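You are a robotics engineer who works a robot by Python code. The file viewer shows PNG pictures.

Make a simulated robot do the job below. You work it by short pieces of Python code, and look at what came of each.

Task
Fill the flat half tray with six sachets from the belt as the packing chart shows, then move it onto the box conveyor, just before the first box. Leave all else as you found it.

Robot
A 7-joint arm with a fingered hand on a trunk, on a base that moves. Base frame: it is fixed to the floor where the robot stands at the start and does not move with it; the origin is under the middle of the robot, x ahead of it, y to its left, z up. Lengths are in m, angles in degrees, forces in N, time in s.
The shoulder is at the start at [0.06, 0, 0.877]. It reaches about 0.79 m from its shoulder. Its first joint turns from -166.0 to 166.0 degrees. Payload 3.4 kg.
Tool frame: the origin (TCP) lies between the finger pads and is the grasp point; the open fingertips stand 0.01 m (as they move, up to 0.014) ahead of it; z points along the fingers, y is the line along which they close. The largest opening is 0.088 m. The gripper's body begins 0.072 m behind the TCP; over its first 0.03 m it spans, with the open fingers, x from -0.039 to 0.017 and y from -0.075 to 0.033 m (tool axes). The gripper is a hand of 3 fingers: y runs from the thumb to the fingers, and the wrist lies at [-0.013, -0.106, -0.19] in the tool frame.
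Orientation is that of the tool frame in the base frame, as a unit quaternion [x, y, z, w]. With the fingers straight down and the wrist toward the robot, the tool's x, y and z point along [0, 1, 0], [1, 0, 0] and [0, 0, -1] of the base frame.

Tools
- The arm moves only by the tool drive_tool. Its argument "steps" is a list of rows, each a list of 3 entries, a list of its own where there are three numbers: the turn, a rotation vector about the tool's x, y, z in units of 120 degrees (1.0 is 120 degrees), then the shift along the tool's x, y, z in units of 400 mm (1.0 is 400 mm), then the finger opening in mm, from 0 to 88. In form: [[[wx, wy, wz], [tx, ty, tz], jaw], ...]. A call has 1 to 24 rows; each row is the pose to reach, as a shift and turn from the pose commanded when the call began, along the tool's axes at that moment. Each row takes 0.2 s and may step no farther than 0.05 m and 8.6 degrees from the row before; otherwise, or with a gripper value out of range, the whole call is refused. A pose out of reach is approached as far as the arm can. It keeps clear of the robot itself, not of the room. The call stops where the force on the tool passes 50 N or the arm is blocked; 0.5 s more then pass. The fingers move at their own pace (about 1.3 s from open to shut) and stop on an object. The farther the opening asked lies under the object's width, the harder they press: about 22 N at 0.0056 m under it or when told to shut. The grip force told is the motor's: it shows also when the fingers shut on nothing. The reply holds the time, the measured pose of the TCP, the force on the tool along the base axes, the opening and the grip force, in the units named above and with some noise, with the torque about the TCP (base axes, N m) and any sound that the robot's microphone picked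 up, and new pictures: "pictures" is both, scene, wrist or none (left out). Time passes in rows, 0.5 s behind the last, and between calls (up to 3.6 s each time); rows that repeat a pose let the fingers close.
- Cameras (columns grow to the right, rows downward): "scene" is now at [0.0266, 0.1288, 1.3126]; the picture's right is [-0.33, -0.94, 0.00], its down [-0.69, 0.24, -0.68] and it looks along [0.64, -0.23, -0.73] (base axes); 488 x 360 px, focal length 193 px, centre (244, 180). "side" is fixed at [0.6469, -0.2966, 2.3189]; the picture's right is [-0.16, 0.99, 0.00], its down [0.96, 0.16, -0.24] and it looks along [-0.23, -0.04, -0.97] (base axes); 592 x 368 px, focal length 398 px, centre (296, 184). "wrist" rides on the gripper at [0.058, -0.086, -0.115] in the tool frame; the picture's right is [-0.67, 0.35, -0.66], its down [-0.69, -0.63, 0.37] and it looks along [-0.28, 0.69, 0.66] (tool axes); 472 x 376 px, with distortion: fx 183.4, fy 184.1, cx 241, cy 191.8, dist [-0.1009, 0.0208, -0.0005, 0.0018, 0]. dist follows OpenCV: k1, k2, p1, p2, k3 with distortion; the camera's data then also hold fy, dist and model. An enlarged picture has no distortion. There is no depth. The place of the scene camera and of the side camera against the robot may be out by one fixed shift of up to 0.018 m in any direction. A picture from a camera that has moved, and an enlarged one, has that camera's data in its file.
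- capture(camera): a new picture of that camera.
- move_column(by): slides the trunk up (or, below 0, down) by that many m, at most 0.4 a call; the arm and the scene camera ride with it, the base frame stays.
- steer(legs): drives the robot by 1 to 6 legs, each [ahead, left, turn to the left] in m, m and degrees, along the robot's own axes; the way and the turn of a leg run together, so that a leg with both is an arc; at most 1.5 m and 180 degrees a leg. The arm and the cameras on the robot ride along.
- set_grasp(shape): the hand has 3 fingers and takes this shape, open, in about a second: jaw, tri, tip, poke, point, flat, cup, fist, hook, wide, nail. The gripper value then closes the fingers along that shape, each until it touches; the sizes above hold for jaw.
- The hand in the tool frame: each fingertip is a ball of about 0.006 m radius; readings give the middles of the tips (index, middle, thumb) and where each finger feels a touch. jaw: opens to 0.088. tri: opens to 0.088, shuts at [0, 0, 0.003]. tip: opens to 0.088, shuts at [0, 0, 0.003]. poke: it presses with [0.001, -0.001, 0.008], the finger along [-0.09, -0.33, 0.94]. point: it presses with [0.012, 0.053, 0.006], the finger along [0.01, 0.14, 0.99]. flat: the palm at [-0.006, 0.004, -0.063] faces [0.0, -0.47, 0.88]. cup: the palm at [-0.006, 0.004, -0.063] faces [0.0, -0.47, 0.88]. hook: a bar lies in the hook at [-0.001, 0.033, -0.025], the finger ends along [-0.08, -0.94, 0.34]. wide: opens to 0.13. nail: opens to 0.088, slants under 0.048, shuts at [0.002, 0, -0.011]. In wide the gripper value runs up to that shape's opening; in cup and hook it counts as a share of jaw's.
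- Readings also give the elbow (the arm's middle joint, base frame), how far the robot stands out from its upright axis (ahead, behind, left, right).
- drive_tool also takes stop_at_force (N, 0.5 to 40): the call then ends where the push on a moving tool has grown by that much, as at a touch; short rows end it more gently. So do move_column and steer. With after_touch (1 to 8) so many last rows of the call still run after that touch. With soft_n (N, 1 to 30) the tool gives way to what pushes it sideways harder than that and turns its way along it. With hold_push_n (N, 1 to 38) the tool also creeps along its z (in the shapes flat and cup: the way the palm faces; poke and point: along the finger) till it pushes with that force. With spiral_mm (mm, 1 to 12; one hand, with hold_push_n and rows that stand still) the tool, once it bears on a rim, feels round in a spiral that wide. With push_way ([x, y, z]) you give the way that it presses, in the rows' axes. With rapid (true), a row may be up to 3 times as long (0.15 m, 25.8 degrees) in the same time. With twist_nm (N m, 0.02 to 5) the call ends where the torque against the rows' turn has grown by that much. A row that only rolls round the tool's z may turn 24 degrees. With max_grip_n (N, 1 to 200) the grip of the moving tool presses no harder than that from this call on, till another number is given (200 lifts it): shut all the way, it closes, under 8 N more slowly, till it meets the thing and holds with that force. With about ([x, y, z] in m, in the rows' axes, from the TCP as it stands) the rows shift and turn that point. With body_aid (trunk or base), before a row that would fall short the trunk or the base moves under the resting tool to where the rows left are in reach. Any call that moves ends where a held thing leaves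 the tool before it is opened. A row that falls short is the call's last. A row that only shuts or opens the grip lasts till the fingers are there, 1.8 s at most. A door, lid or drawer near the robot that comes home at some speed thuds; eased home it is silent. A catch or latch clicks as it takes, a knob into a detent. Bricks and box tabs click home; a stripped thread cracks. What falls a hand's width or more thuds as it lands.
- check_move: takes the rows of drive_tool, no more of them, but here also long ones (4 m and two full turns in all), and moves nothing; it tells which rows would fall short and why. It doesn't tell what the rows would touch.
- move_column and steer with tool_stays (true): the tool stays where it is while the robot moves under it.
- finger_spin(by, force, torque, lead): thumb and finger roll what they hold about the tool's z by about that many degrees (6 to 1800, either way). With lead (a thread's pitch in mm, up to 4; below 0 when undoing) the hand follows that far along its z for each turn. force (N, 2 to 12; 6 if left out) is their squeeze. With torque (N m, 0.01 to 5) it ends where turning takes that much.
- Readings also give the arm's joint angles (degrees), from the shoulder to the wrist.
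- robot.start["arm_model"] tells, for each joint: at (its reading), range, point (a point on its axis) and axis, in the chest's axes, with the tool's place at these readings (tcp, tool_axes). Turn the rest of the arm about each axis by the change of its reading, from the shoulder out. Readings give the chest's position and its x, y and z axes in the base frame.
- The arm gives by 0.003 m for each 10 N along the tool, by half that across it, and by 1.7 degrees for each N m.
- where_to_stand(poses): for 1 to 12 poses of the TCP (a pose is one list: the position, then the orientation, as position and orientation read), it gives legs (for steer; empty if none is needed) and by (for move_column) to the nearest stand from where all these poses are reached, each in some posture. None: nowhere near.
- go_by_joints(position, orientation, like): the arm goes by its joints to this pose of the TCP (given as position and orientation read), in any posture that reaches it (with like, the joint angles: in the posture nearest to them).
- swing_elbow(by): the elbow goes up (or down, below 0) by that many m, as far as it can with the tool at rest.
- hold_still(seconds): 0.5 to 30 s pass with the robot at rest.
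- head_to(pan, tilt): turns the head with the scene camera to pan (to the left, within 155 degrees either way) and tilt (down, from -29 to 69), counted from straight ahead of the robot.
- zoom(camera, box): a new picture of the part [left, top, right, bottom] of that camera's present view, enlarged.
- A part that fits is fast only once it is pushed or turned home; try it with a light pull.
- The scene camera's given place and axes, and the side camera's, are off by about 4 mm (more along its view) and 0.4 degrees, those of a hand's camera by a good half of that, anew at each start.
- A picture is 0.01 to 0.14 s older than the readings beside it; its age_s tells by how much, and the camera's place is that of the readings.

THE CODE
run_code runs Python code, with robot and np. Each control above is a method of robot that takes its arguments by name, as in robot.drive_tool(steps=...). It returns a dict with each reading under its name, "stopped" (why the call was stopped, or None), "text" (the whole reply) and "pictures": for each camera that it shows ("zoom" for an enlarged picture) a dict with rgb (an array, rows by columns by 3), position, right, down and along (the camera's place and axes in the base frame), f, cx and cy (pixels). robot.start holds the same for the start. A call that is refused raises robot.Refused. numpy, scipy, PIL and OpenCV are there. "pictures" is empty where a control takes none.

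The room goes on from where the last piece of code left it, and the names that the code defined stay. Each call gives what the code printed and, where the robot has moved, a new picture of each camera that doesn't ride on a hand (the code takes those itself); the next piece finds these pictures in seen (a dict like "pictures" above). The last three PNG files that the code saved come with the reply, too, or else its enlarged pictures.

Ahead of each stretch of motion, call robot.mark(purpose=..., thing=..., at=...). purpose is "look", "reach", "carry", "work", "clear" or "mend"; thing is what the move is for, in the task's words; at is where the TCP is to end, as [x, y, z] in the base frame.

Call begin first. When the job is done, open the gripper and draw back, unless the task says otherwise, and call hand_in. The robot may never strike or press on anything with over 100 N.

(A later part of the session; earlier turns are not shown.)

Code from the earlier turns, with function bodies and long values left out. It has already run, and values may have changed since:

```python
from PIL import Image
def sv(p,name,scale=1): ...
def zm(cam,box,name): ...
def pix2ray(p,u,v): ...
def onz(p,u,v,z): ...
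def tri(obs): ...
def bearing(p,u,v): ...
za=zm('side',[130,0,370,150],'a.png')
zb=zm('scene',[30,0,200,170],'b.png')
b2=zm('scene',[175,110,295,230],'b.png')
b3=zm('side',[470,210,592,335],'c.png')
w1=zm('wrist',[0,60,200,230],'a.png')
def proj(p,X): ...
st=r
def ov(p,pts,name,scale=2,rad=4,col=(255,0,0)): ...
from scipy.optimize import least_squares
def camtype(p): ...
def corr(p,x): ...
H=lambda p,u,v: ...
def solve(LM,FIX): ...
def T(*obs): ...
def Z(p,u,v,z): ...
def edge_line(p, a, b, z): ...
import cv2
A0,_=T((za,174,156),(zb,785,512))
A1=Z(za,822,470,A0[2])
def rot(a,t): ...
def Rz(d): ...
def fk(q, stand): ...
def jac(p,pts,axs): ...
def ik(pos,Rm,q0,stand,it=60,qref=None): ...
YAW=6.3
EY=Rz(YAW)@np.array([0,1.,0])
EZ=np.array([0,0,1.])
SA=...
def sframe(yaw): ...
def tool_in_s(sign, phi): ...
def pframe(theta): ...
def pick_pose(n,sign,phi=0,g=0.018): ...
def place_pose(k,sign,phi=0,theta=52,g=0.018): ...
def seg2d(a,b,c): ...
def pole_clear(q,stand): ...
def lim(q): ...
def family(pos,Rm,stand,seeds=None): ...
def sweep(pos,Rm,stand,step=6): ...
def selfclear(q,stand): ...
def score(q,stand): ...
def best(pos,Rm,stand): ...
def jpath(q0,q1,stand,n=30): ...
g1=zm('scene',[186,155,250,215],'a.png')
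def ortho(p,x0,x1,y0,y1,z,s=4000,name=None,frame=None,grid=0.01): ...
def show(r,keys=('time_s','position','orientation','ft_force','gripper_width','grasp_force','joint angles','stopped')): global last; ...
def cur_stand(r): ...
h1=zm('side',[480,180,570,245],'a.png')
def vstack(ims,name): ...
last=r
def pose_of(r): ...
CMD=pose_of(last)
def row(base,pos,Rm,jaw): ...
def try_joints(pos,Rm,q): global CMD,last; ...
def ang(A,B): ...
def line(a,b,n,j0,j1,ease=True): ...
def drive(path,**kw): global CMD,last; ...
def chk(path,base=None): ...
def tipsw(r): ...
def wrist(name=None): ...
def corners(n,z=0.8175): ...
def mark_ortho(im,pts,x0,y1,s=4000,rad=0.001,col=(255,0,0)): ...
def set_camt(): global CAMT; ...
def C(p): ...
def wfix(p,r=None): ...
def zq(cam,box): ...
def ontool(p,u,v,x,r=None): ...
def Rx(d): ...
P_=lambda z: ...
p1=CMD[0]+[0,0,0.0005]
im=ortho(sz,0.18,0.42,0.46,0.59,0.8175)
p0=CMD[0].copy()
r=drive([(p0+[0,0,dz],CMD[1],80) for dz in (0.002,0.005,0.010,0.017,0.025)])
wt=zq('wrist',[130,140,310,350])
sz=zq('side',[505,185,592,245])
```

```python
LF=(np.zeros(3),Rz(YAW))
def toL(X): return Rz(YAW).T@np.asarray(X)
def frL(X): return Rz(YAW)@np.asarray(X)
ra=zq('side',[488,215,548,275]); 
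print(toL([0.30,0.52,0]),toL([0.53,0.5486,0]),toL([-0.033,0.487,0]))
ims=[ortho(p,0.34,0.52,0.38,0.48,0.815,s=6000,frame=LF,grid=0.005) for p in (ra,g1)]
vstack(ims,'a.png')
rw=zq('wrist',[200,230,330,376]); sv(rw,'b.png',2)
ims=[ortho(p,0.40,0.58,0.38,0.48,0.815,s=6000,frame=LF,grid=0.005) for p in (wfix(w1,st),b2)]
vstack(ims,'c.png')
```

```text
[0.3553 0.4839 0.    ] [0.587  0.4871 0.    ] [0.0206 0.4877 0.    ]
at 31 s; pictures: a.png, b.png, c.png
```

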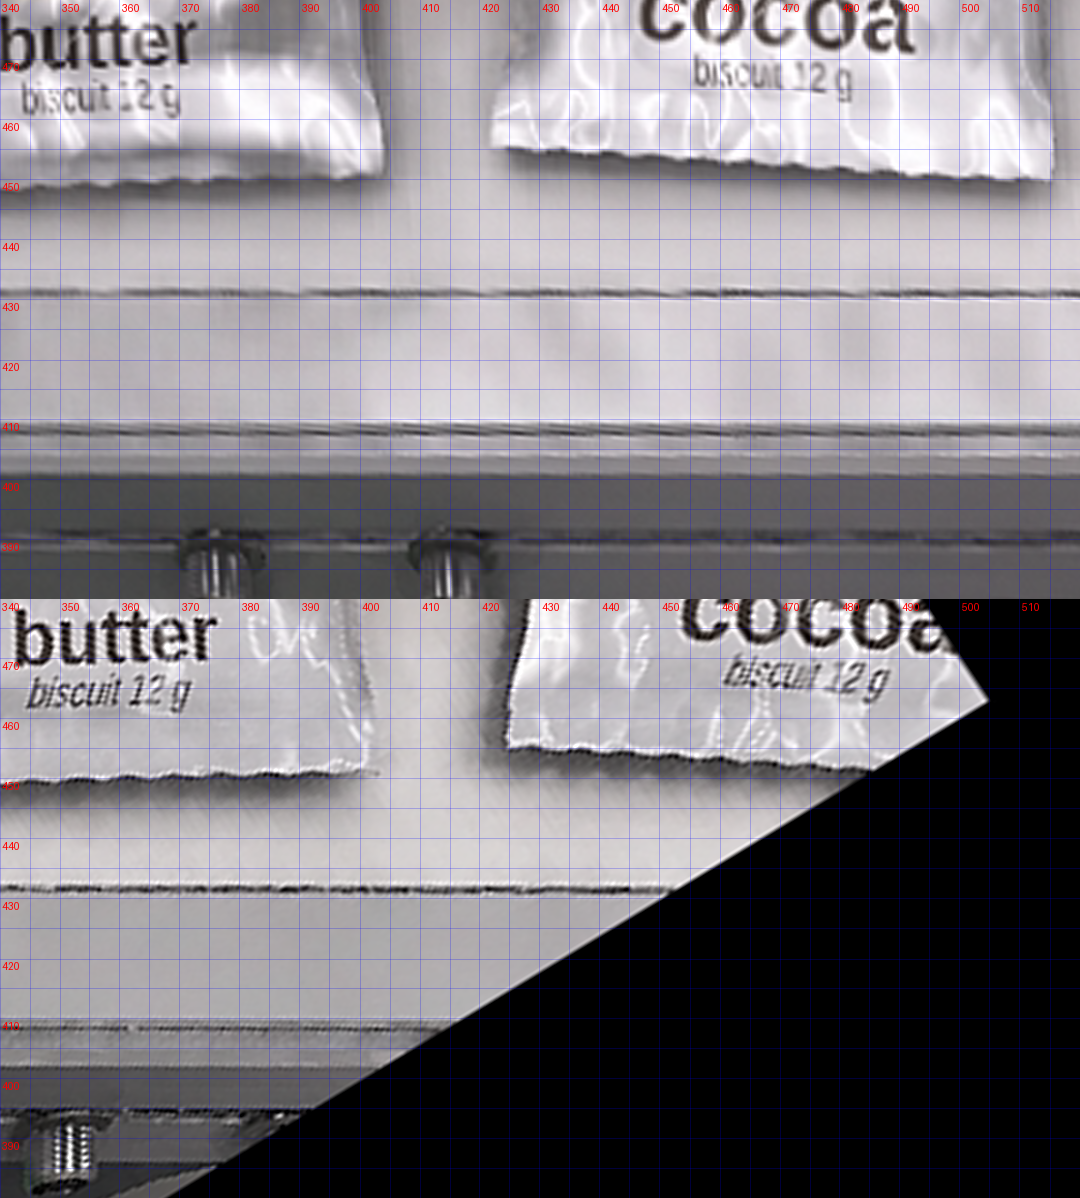

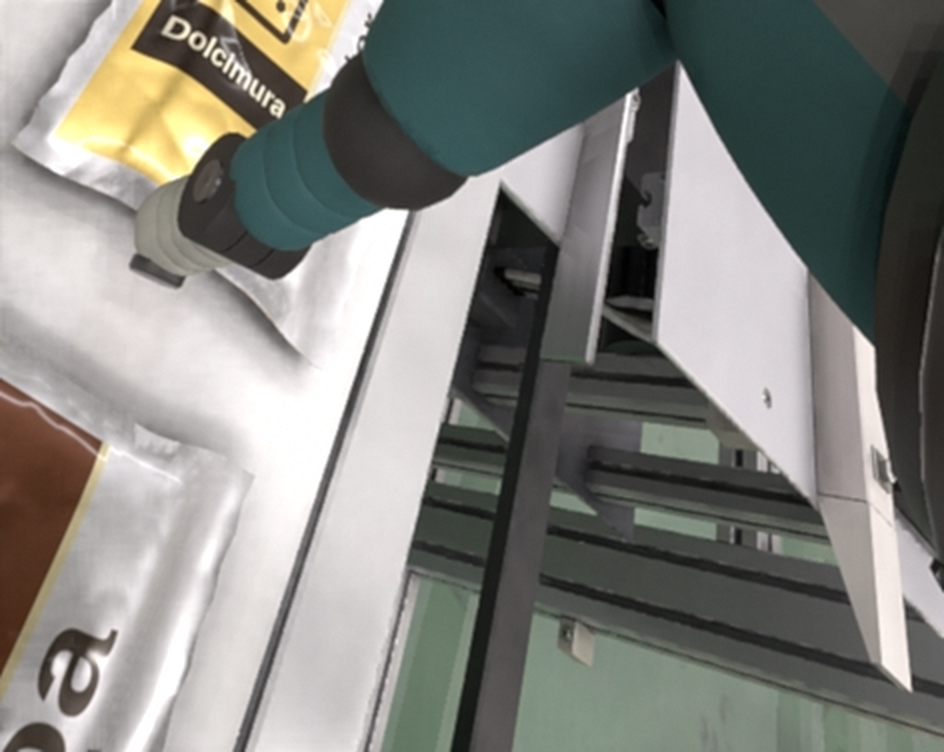

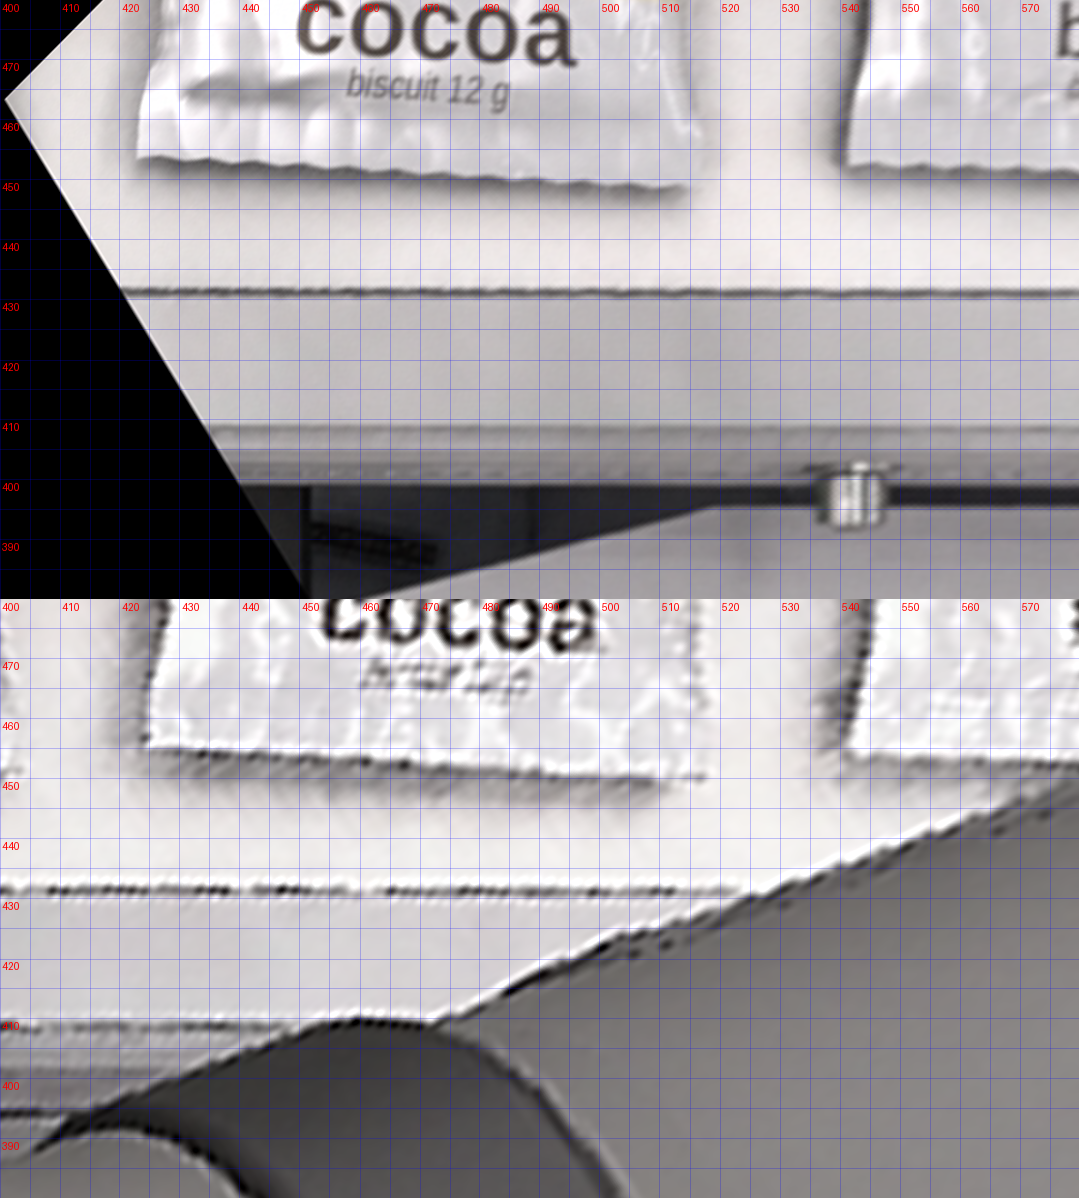

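```python
print(toL(rw['position']),toL(C(ra)['position']),toL(wfix(w1,st)['position']))
ims=[ortho(rw,0.22,0.40,0.38,0.48,0.815,s=6000,frame=LF,grid=0.005),ortho(h1,0.22,0.40,0.38,0.48,0.815,s=6000,frame=LF,grid=0.005)]
vstack(ims,'a.png')
sv(zq('scene',[150,255,215,310]),'b.png',2)
```

```text
[0.2675 0.5586 0.9496] [ 0.6071 -0.371   2.3213] [0.3875 0.3776 1.0814]
at 31 s; pictures: a.png, b.png
```

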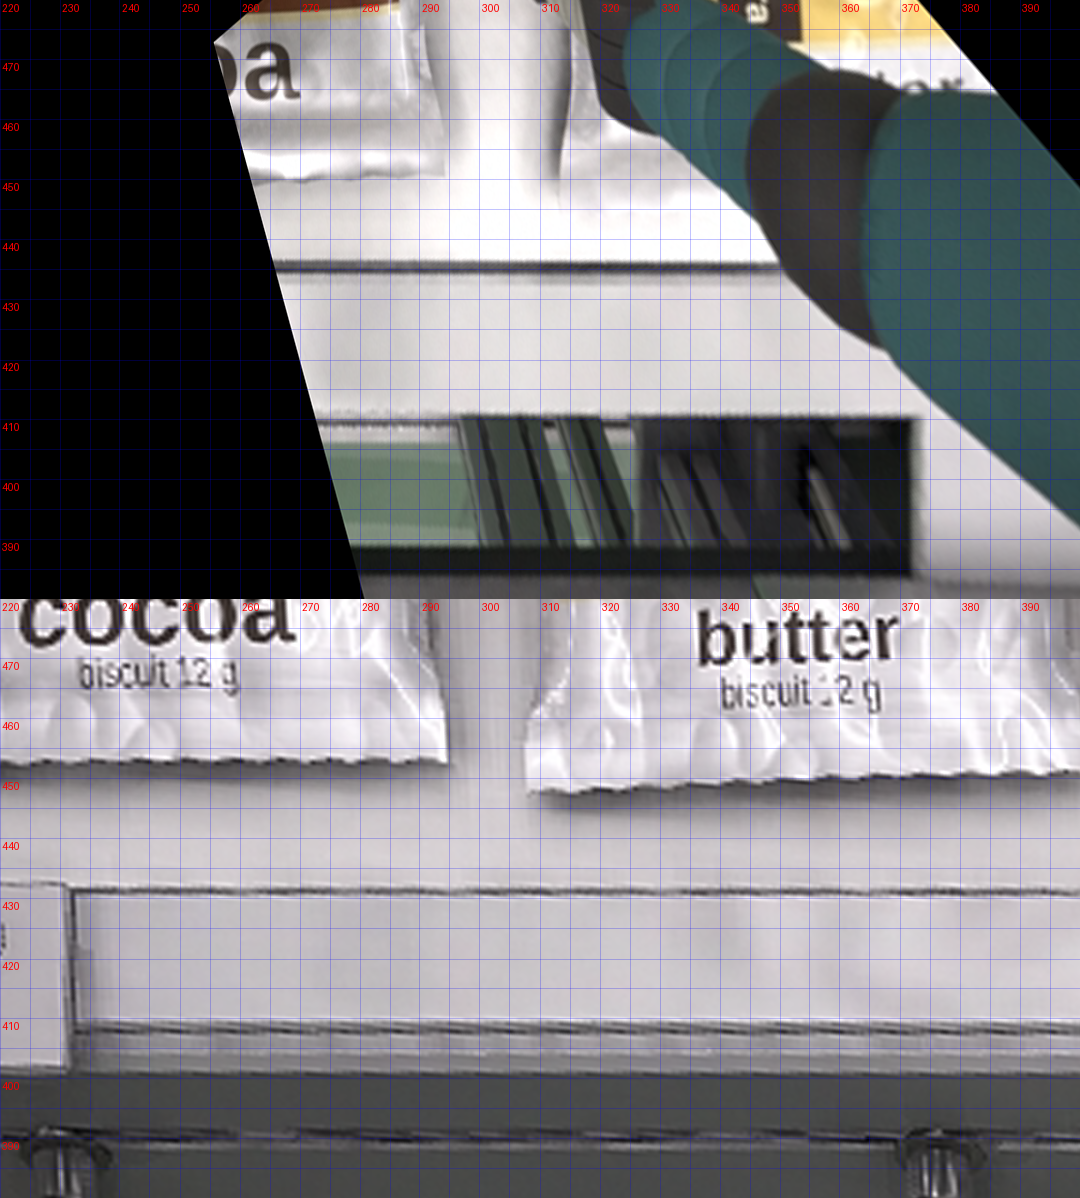

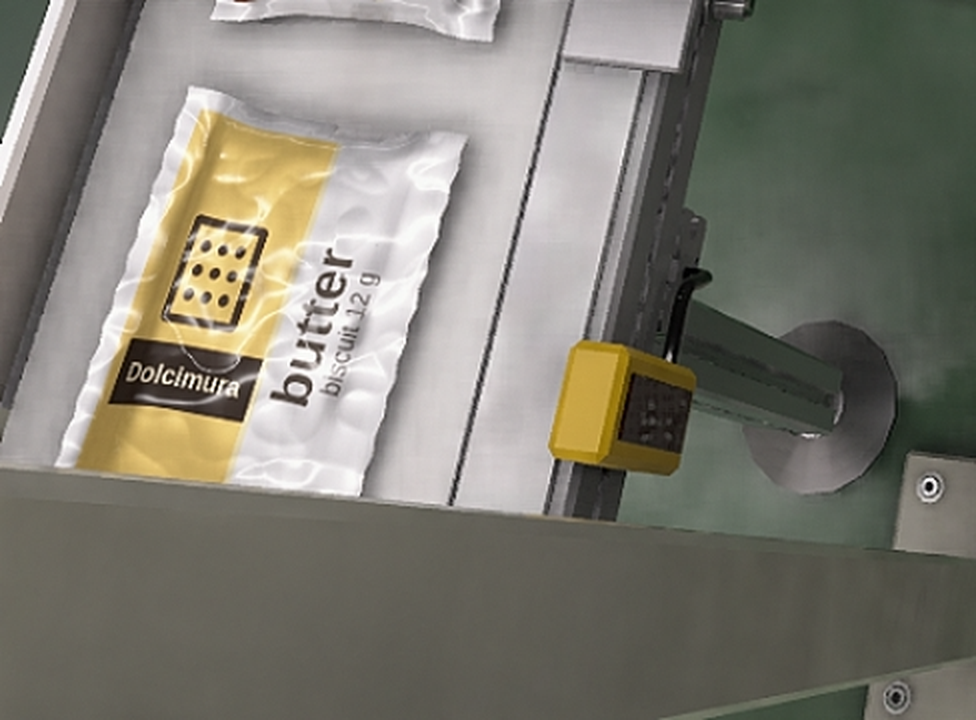

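```python
e_=(A0-A1)/np.linalg.norm(A0-A1); nb=np.cross(e_,EZ); nb*=np.sign(nb[0])
def res(v):
    up=EZ*np.cos(v[0])+nb*np.sin(v[0]); h=v[1]; a0=A0+np.array([v[2],v[3],v[4]]); a1=Z(za,822,470,a0[2])
    ee=(a0-a1); 
    return np.r_[proj(C(zb),a0+up*h)*2-[697,129],proj(C(za),a1+up*h)*2-[772,215],proj(C(zb),a0)*2-[785,513],proj(C(za),a0)*2-[174,156],v[2:]*200]
so=least_squares(res,[0.1,0.28,0,0,0]); print(so.x,np.degrees(so.x[0]),so.fun.round(1))
v=so.x; up=EZ*np.cos(v[0])+nb*np.sin(v[0]); a0=A0+v[2:]; a1=Z(za,822,470,a0[2]); W_=np.linalg.norm(a0-a1); e2=(a0-a1)/W_
s_=2400; q=C(zb)
us,vs=np.meshgrid((np.arange(1120)-40)/s_,v[1]+0.01-np.arange(780)/s_)
X=a1+us[...,None]*e2+vs[...,None]*up
d=X-q['position']; zz=d@q['along']
im=cv2.remap(zb['rgb'],(q['cx']+q['f']*(d@q['right'])/zz-.5).astype('f4'),(q['cy']+q['f']*(d@q['down'])/zz-.5).astype('f4'),cv2.INTER_CUBIC)
for x in (40,40+int(W_*s_),40+int(W_*s_/2)): cv2.line(im,(x,0),(x,800),(255,0,0),1)
Image.fromarray(im).save('a.png'); print(W_)
```

```text
[0.1396 0.3063 0.0006 0.0007 0.0002] 7.997020639899937 [-2.2  2.5 -1.5 -2.1 -2.7  0.4  0.6 -3.6  0.1  0.1  0. ]
0.42665846705581945
at 31 s; pictures: a.png
```

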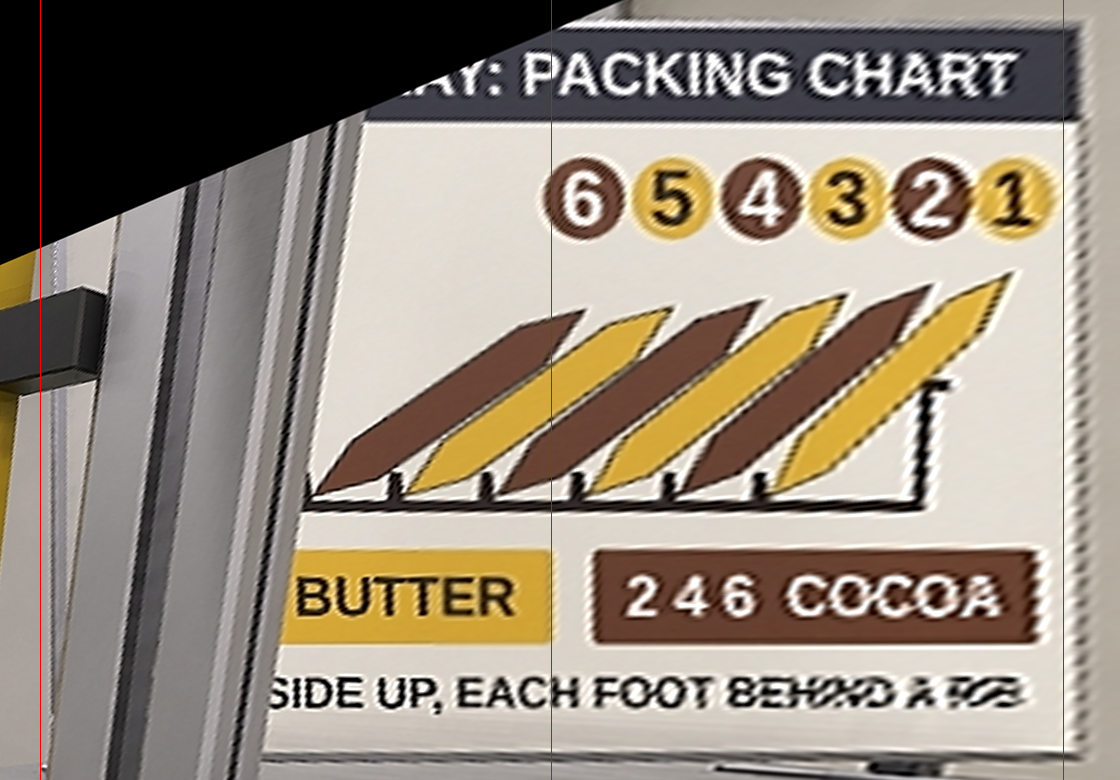

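```python
print('bolt',T((b3,675,389),(w1,692,521))[0], toL(T((b3,675,389),(w1,692,521))[0]))
sz=zq('side',[505,185,592,245])
cs=[Z(sz,*q,0.8165) for q in [(242,341),(279,640)]]; print(cs)
mid=(cs[0]+cs[1])/2; yw=np.degrees(np.arctan2(*(cs[1]-cs[0])[[1,0]])); cen=mid+Rz(yw)@[0,0.0365,0]; print(cen,yw,toL(cen))
SA['B2']=(cen[0],cen[1],yw)
def Rdrag(sign,yaw=YAW): return Rz(yaw)@tool_in_s(sign,0)
def Rpinch(al,yaw=YAW):
    a=np.radians(al); return Rz(yaw)@np.array([[1,0,0],[0,-np.sin(a),-np.cos(a)],[0,np.cos(a),-np.sin(a)]]).T
Rm=Rdrag(1,yw); p1=cen+EY*0.004
P_=lambda z:np.array([p1[0],p1[1],z])
robot.mark(purpose='reach',thing='first butter sachet',at=P_(0.832).round(4).tolist())
path=line(CMD,(P_(0.839),Rm),3,40,40)+[(P_(z),Rm,40) for z in (0.837,0.834,0.831,0.828,0.826)]
r=drive(path,stop_at_force=2); print(r.get('touch'),r['fingertips'],tipsw(r),CMD[0])
wt=zq('wrist',[130,140,310,350]); ov(wt,tipsw(last),'a.png')
sz=zq('side',[515,195,575,245]); ov(C(sz),tipsw(last),'b.png')
```

```text
bolt [0.5025 0.4563 0.8035] [0.5495 0.3984 0.8035]
[array([0.2609, 0.4778, 0.8165]), array([0.3526, 0.4917, 0.8165])]
[0.3013 0.5208 0.8165] 8.61934994016835 [0.3566 0.4846 0.8165]
{'time_s': 32.7, 'position': [0.3001, 0.5238, 0.8305], 'orientation': [0.651, 0.759, 0.0, 0.003], 'ft_force': [-0.2, 0.6, -0.1], 'gripper_width': 0.0397, 'grasp_force': 0.1, 'joint angles': [-58.9, 46.6, 27.5, 97.4, -76.3, 55.7, 123.7], 'stopped': "stopped in row 8: the force on the tool changed by as much as was asked; the commanded pose now lies on the row's line, as far along as the tool got"}
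time_s: 32.7
position: [0.3001, 0.5238, 0.8305]
orientation: [0.651, 0.759, 0.0, 0.003]
ft_force: [-0.2, 0.6, -0.1]
ft_torque: [-0.02, -0.03, -0.01]
gripper_width: 0.0397
grasp_force: 0.1
shape: wide
fingertips: [[0.0055, 0.0261, 0.004], [-0.0088, 0.0257, 0.0021], [-0.0001, -0.0264, 0.0027]]
joint angles: [-58.9, 46.6, 27.5, 97.4, -76.3, 55.7, 123.7]
elbow: [0.2253, 0.2632, 1.2239]
joints allow a turn about the tool's z of: [90.0, -200.0]
trunk travel left (down, up): [-0.543, 0.047]
robot x, y, heading: [0.0706, 0.0724, -0.0]
stands out: [0.287, 0.279, 0.513, 0.279]
chest position: [0.0672, 0.0747, 1.0702]
chest axes: [[1.0, 0.0, 0.0006], [0.0, 1.0, -0.0014], [-0.0006, 0.0014, 1.0]]
head pan, tilt: [11.9, 57.9]
stopped in row 8: the force on the tool changed by as much as was asked; the commanded pose now lies on the row's line, as far along as the tool got
None [[0.0055, 0.0261, 0.004], [-0.0088, 0.0257, 0.0021], [-0.0001, -0.0264, 0.0027]] [[0.3251 0.5332 0.8266]
 [0.3268 0.519  0.8285]
 [0.274  0.5197 0.8277]] [0.3001 0.5238 0.8305]
at 33 s; pictures: scene, side, a.png, b.png
```

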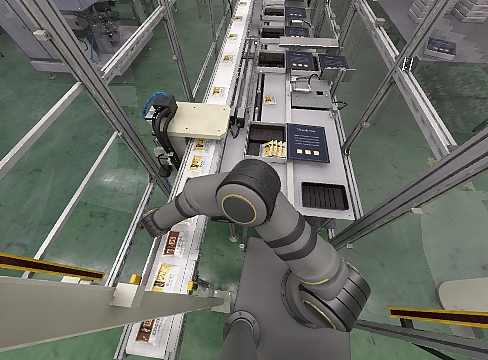

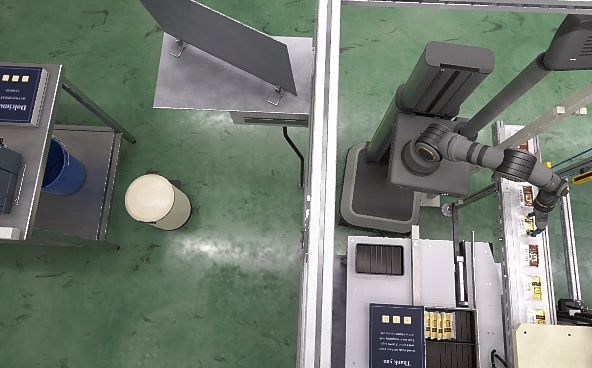

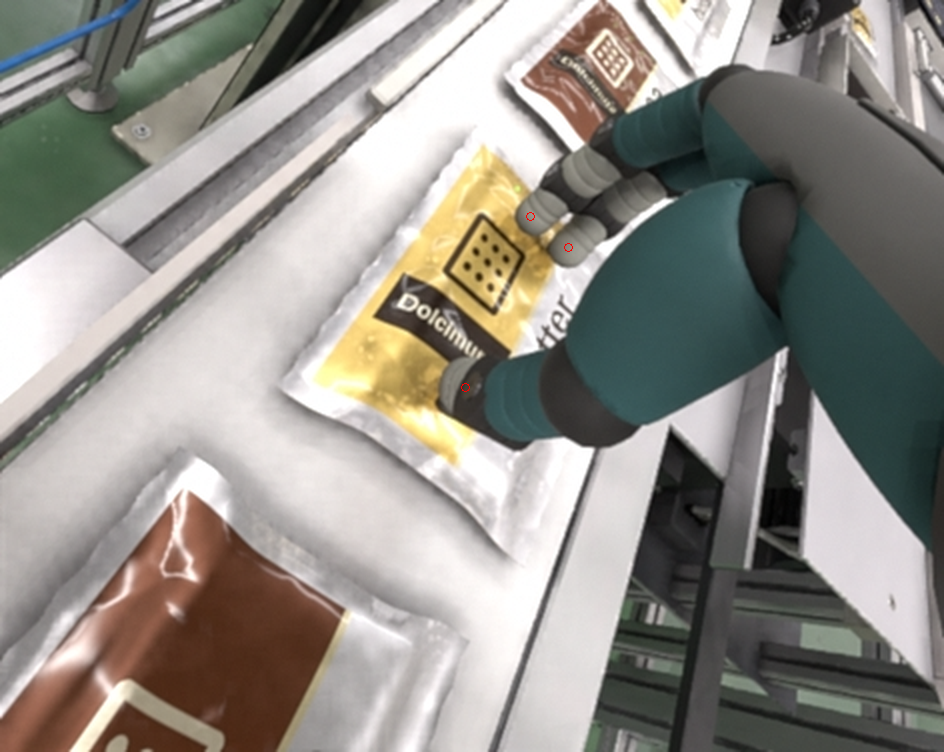

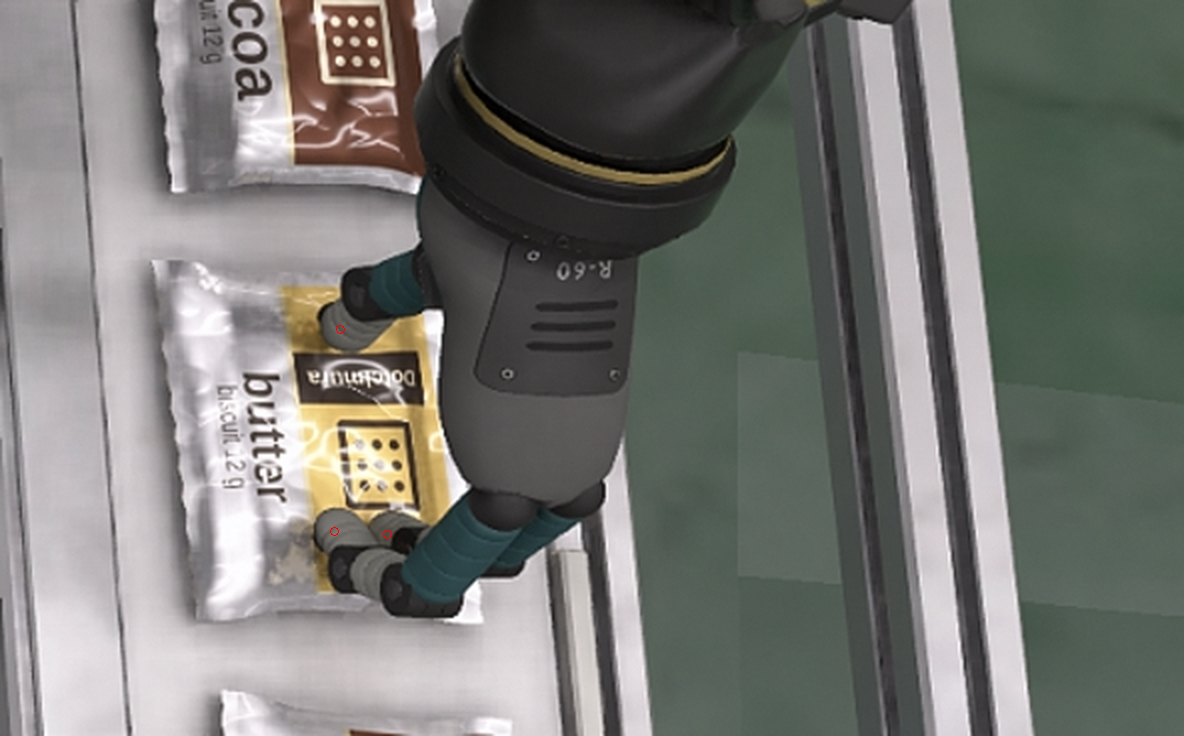

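```python
def climb(yc): return float(np.interp(yc,[0.428,0.4545,0.4615],[0.003,0.0012,0.0]))
def drag_path(base,cen,yaw0,goalL,n,jaw=40,via=None):
    # move the sachet's centre from cen to goalL (line frame), hand riding on it
    c0=toL(cen)[:2]; out=[]; off=base[0]-cen
    for i in range(1,n+1):
        t=i/n; s_=0.4*t+0.6*(3*t*t-2*t**3)
        if via is None: c=c0+(np.array(goalL)-c0)*s_
        else: c=(1-s_)**2*c0+2*s_*(1-s_)*np.array(via)+s_**2*np.array(goalL)
        dR=Rz((YAW-yaw0)*s_)
        out.append((frL([c[0],c[1],cen[2]+climb(c[1])])+dR@off,dR@base[1],jaw))
    return out
base=(CMD[0]+[0,0,-0.002],CMD[1])
path=[(base[0],base[1],40)]*2+drag_path(base,cen,yw,(0.350,0.419),9)
robot.mark(purpose='work',thing='first butter sachet',at=path[-1][0].round(4).tolist())
r=drive(path,hold_push_n=2.5); print(r['text']); CMD=pose_of(r)
sz=zq('side',[495,190,565,245]); ov(C(sz),tipsw(last),'b.png')
ortho(sz,0.26,0.44,0.36,0.50,0.8195,s=6000,frame=LF,grid=0.005,name='a.png')
wt=zq('wrist',[130,140,330,376]); ov(wt,tipsw(last),'c.png')
```

```text
{'time_s': 35.4, 'position': [0.3008, 0.4592, 0.8272], 'orientation': [0.665, 0.747, 0.003, 0.0], 'ft_force': [-0.2, -0.4, -0.2], 'gripper_width': 0.0393, 'grasp_force': 0.0, 'joint angles': [-56.0, 37.4, 25.9, 114.5, -79.4, 50.6, 133.8], 'stopped': None}
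time_s: 35.4
position: [0.3008, 0.4592, 0.8272]
orientation: [0.665, 0.747, 0.003, 0.0]
ft_force: [-0.2, -0.4, -0.2]
ft_torque: [-0.01, -0.02, -0.01]
gripper_width: 0.0393
grasp_force: 0.0
shape: wide
fingertips: [[0.0055, 0.0261, 0.004], [-0.0088, 0.0257, 0.0021], [-0.0001, -0.0264, 0.0027]]
joint angles: [-56.0, 37.4, 25.9, 114.5, -79.4, 50.6, 133.8]
elbow: [0.2163, 0.2292, 1.2596]
joints allow a turn about the tool's z of: [130.0, -290.0]
trunk travel left (down, up): [-0.543, 0.047]
robot x, y, heading: [0.0706, 0.0724, -0.0]
stands out: [0.287, 0.279, 0.45, 0.279]
chest position: [0.0672, 0.0746, 1.0702]
chest axes: [[1.0, 0.0, 0.0006], [0.0, 1.0, -0.0012], [-0.0006, 0.0012, 1.0]]
head pan, tilt: [11.9, 57.9]
at 35 s; pictures: scene, side, b.png, a.png, c.png
```

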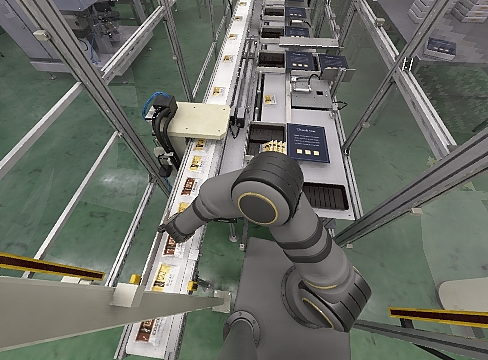

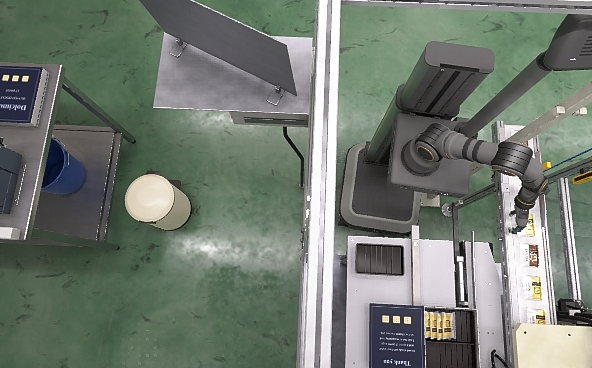

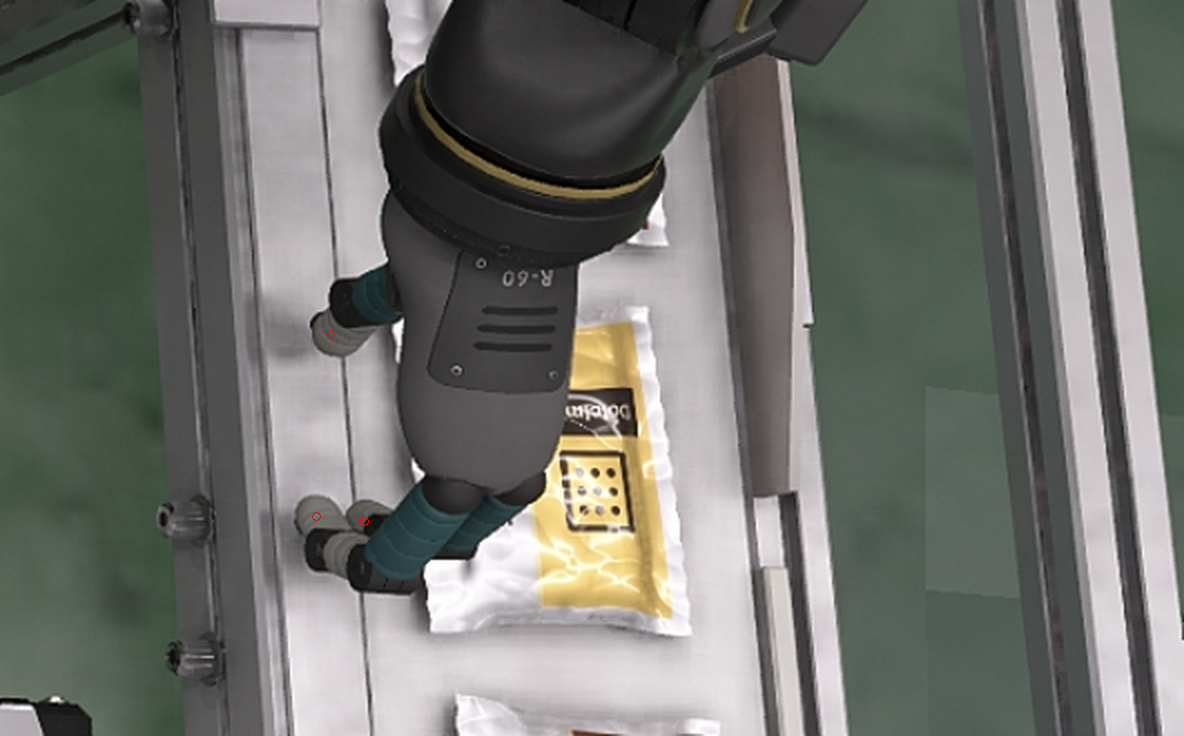

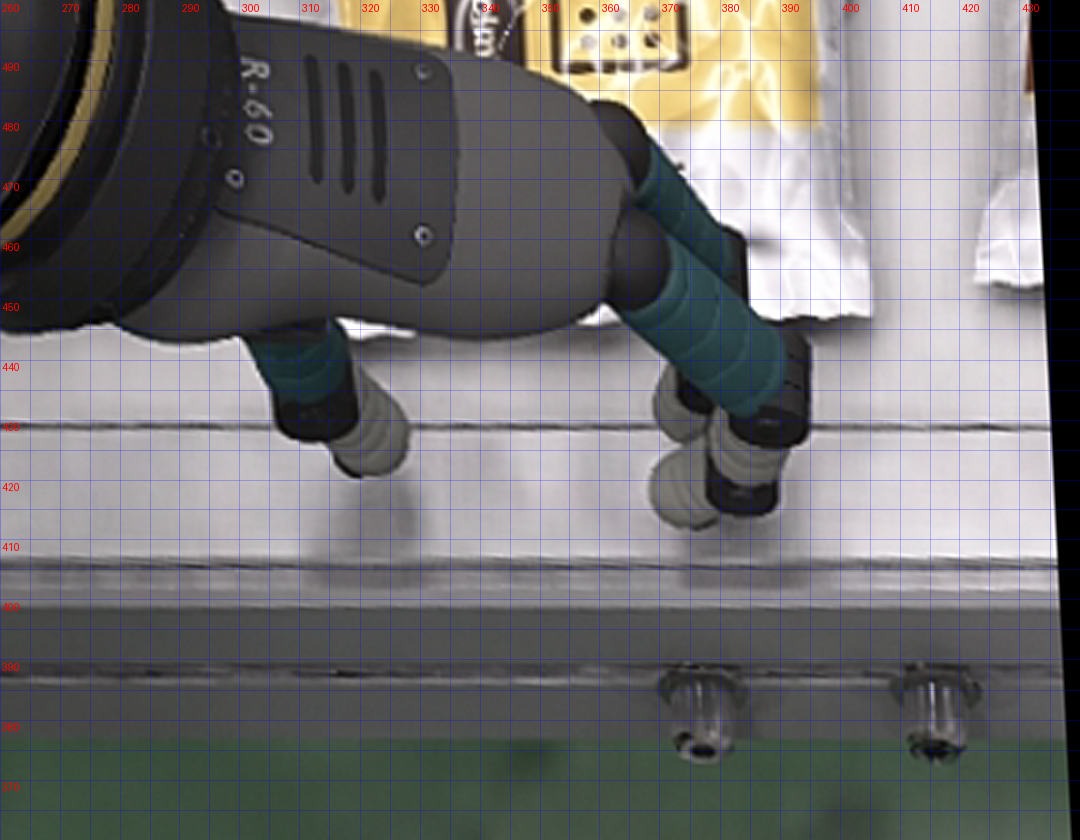

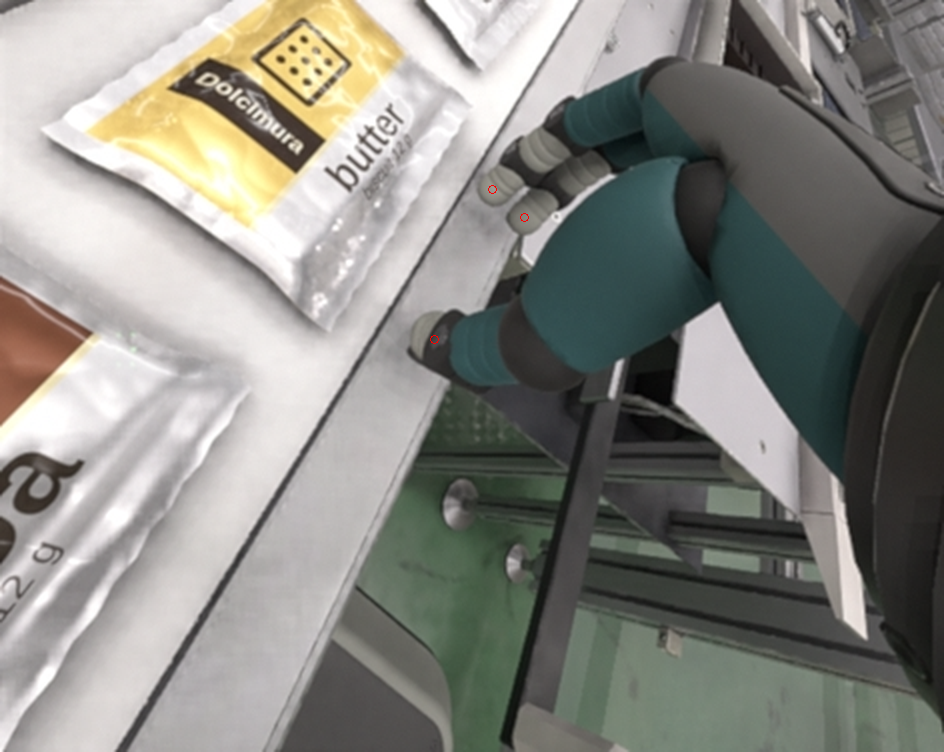

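```python
sz=zq('side',[495,190,565,245])
cs=[Z(sz,*q,0.8165) for q in [(648,307),(692,635),(430,633)]]
cen=(cs[0]+cs[2])/2; yw=np.degrees(np.arctan2(*(cs[1]-cs[0])[[1,0]])); print(cs,cen,yw,toL(cen))
THB=np.array([0,-0.049,0.0013])
def thumb_pose(pt,Rm): return (np.asarray(pt)-Rm@THB,Rm)
Rm=Rdrag(1)@Rx(-7)
pt=cen+EY*0.002
TP=lambda z:thumb_pose([pt[0],pt[1],z],Rm)
robot.mark(purpose='mend',thing='first butter sachet',at=TP(0.828)[0].round(4).tolist())
a=CMD; b=TP(0.836)
path=[(a[0]+[0.002,0.004,0.012],a[1],85)]
mid=(a[0]+[0.002,0.004,0.012],a[1])
path+=line(mid,b,4,85,85)
r=drive(path)
r=drive([(*TP(z),85) for z in (0.832,0.828,0.825,0.823)],stop_at_force=1.5); print(r.get('touch'),r['fingertips'],tipsw(r),CMD[0])
wt=zq('wrist',[110,170,310,376]); ov(wt,tipsw(last),'a.png')
```

```text
[array([0.25  , 0.5491, 0.8165]), array([0.3422, 0.5631, 0.8165]), array([0.3533, 0.4905, 0.8165])] [0.3016 0.5198 0.8165] 8.634055874693507 [0.3569 0.4836 0.8165]
{'time_s': 36.9, 'position': [0.351, 0.526, 0.845], 'orientation': [0.666, 0.743, 0.044, 0.041], 'ft_force': [-0.8, 0.2, 0.8], 'gripper_width': 0.0815, 'grasp_force': 0.0, 'joint angles': [-59.3, 46.8, 22.8, 94.7, -79.9, 56.9, 124.8], 'stopped': None}
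{'time_s': 38.5, 'position': [0.351, 0.5271, 0.8332], 'orientation': [0.666, 0.743, 0.044, 0.041], 'ft_force': [0.4, 0.5, 0.6], 'gripper_width': 0.0815, 'grasp_force': 0.1, 'joint angles': [-59.9, 48.4, 22.2, 94.1, -80.8, 56.5, 126.0], 'stopped': "stopped in row 4: the force on the tool changed by as much as was asked; the commanded pose now lies on the row's line, as far along as the tool got"}
time_s: 38.5
position: [0.351, 0.5271, 0.8332]
orientation: [0.666, 0.743, 0.044, 0.041]
ft_force: [0.4, 0.5, 0.6]
ft_torque: [0.0, 0.03, 0.0]
gripper_width: 0.0815
grasp_force: 0.1
shape: wide
fingertips: [[0.0055, 0.0488, 0.003], [-0.0083, 0.0478, 0.0033], [0.0, -0.0491, 0.0023]]
touch: [-, -, [0.0001, -0.0488, 0.0079]]
joint angles: [-59.9, 48.4, 22.2, 94.1, -80.8, 56.5, 126.0]
elbow: [0.2269, 0.2665, 1.2189]
joints allow a turn about the tool's z of: [80.0, -190.0]
trunk travel left (down, up): [-0.543, 0.047]
robot x, y, heading: [0.0706, 0.0724, -0.0]
stands out: [0.343, 0.279, 0.517, 0.279]
chest position: [0.0673, 0.0747, 1.0702]
chest axes: [[1.0, 0.0, 0.0006], [0.0, 1.0, -0.0014], [-0.0006, 0.0014, 1.0]]
head pan, tilt: [11.9, 57.9]
stopped in row 4: the force on the tool changed by as much as was asked; the commanded pose now lies on the row's line, as far along as the tool got
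[None, None, [0.0001, -0.0488, 0.0079]] [[0.0055, 0.0488, 0.003], [-0.0083, 0.0478, 0.0033], [0.0, -0.0491, 0.0023]] [[0.3989 0.5379 0.8361]
 [0.3995 0.5241 0.8357]
 [0.3028 0.5218 0.825 ]] [0.351  0.5271 0.8332]
at 38 s; pictures: scene, side, a.png
```

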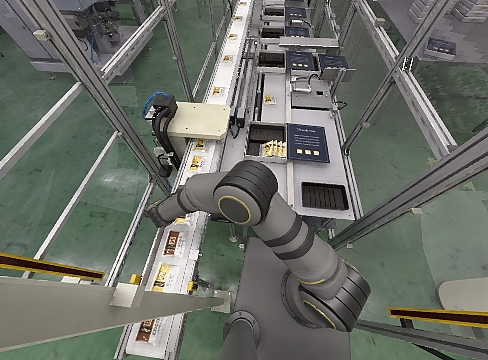

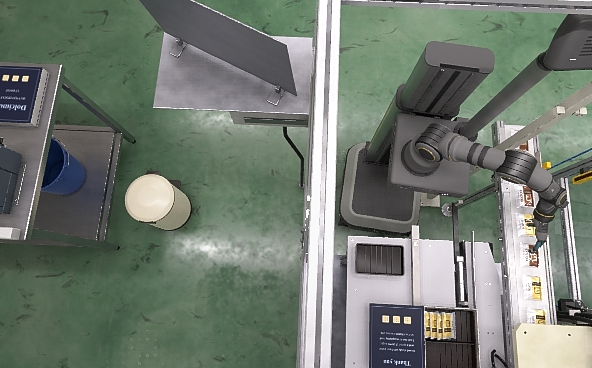

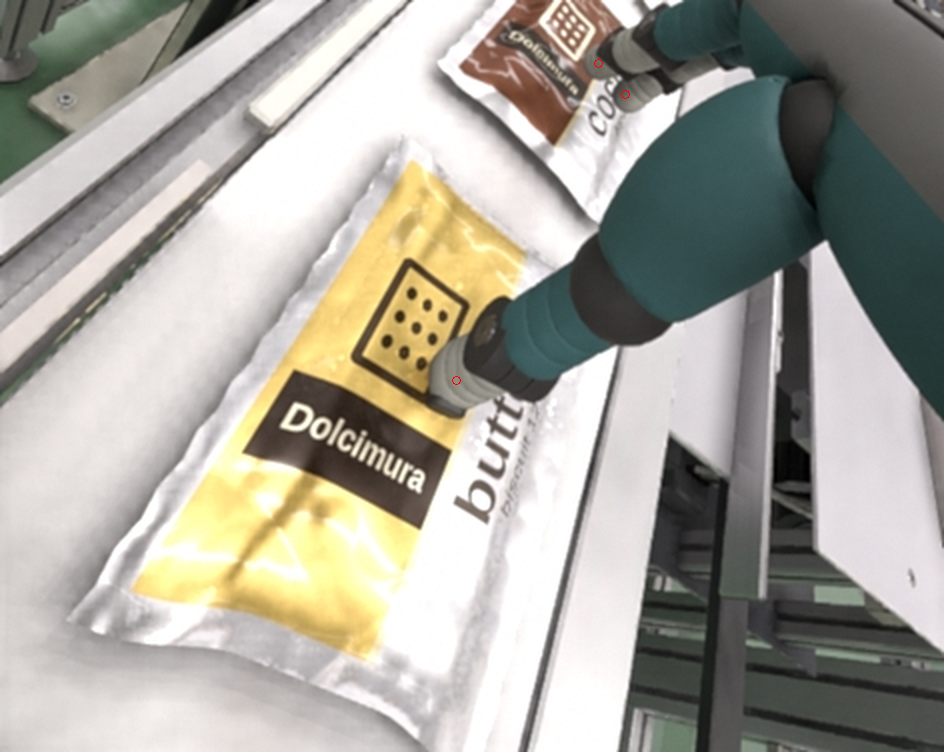

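```python
base=(CMD[0]+[0,0,-0.001],CMD[1])
path=[(base[0],base[1],85)]*1+drag_path(base,cen,YAW,(0.352,0.419),9,jaw=85)
robot.mark(purpose='work',thing='first butter sachet',at=path[-1][0].round(4).tolist())
r=drive(path,hold_push_n=2); print(r.get('touch'),tipsw(r)); CMD=pose_of(r)
sz=zq('side',[495,190,565,245]); ov(C(sz),tipsw(last),'b.png')
wt=zq('wrist',[90,140,330,376]); ov(wt,tipsw(last),'c.png')
```

```text
{'time_s': 41.0, 'position': [0.3527, 0.4618, 0.8335], 'orientation': [0.666, 0.743, 0.045, 0.041], 'ft_force': [0.1, 0.0, -0.5], 'gripper_width': 0.0855, 'grasp_force': 0.1, 'joint angles': [-56.9, 39.0, 20.1, 111.9, -86.1, 51.1, 135.6], 'stopped': None}
None [[0.4006 0.4726 0.8364]
 [0.4012 0.4588 0.836 ]
 [0.3045 0.4565 0.8252]]
at 41 s; pictures: scene, side, b.png, c.png
```

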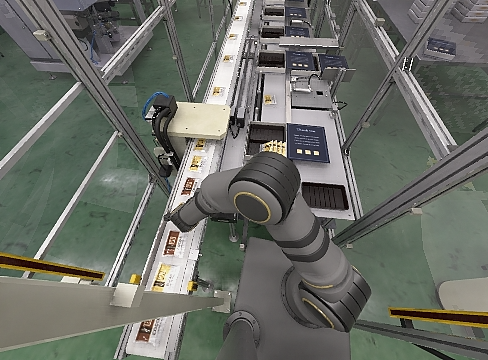

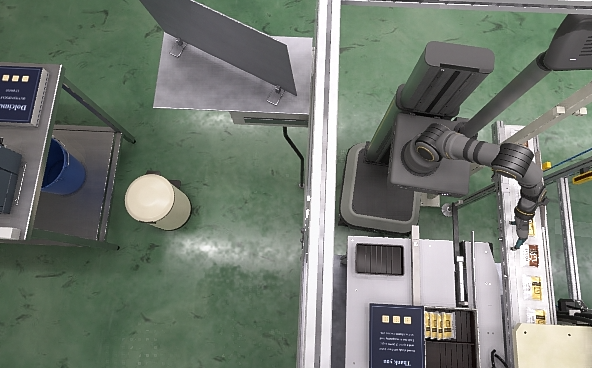

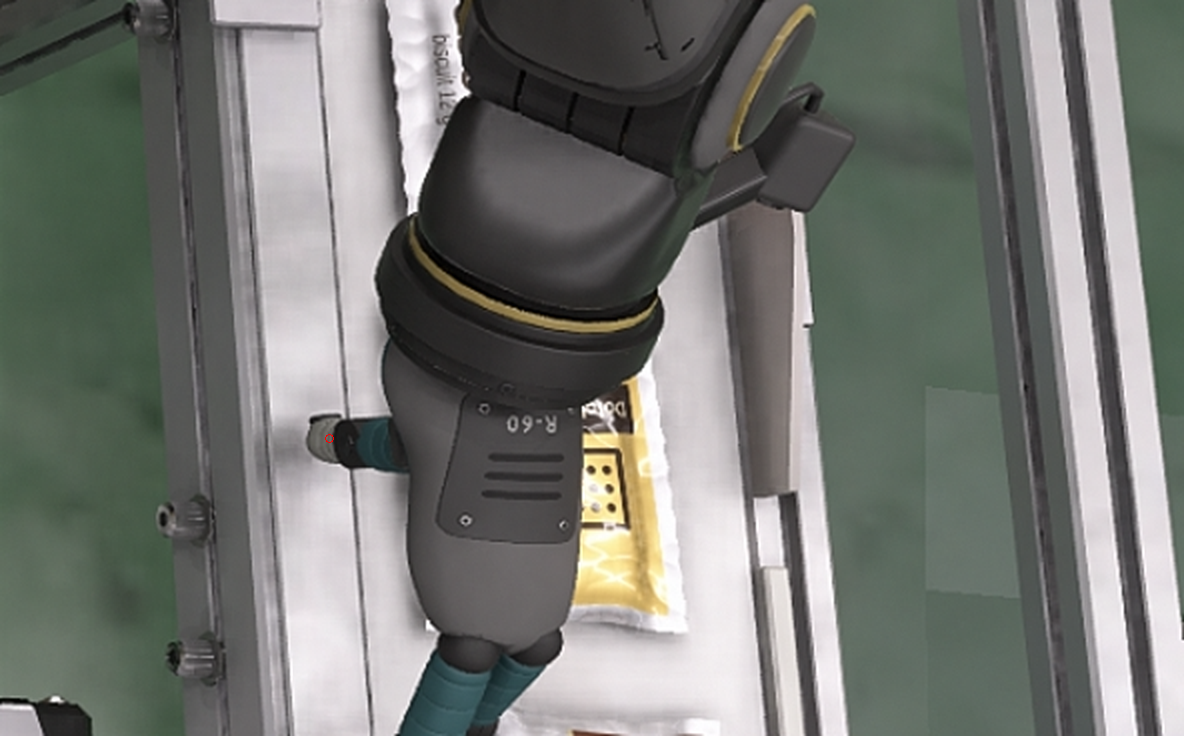

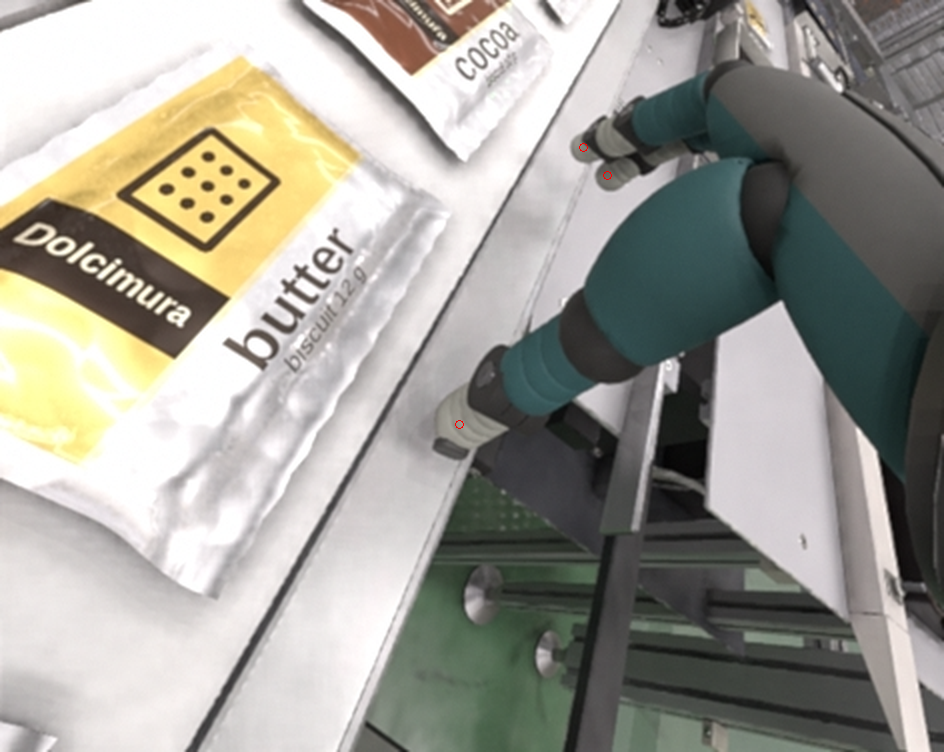

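```python
im=ortho(wt,0.28,0.46,0.42,0.55,0.8165,s=6000,frame=LF,grid=0.005,name='a.png')
ortho(sz,0.28,0.46,0.42,0.55,0.8165,s=6000,frame=LF,grid=0.005,name='b.png')
```

```text
at 41 s; pictures: a.png, b.png
```

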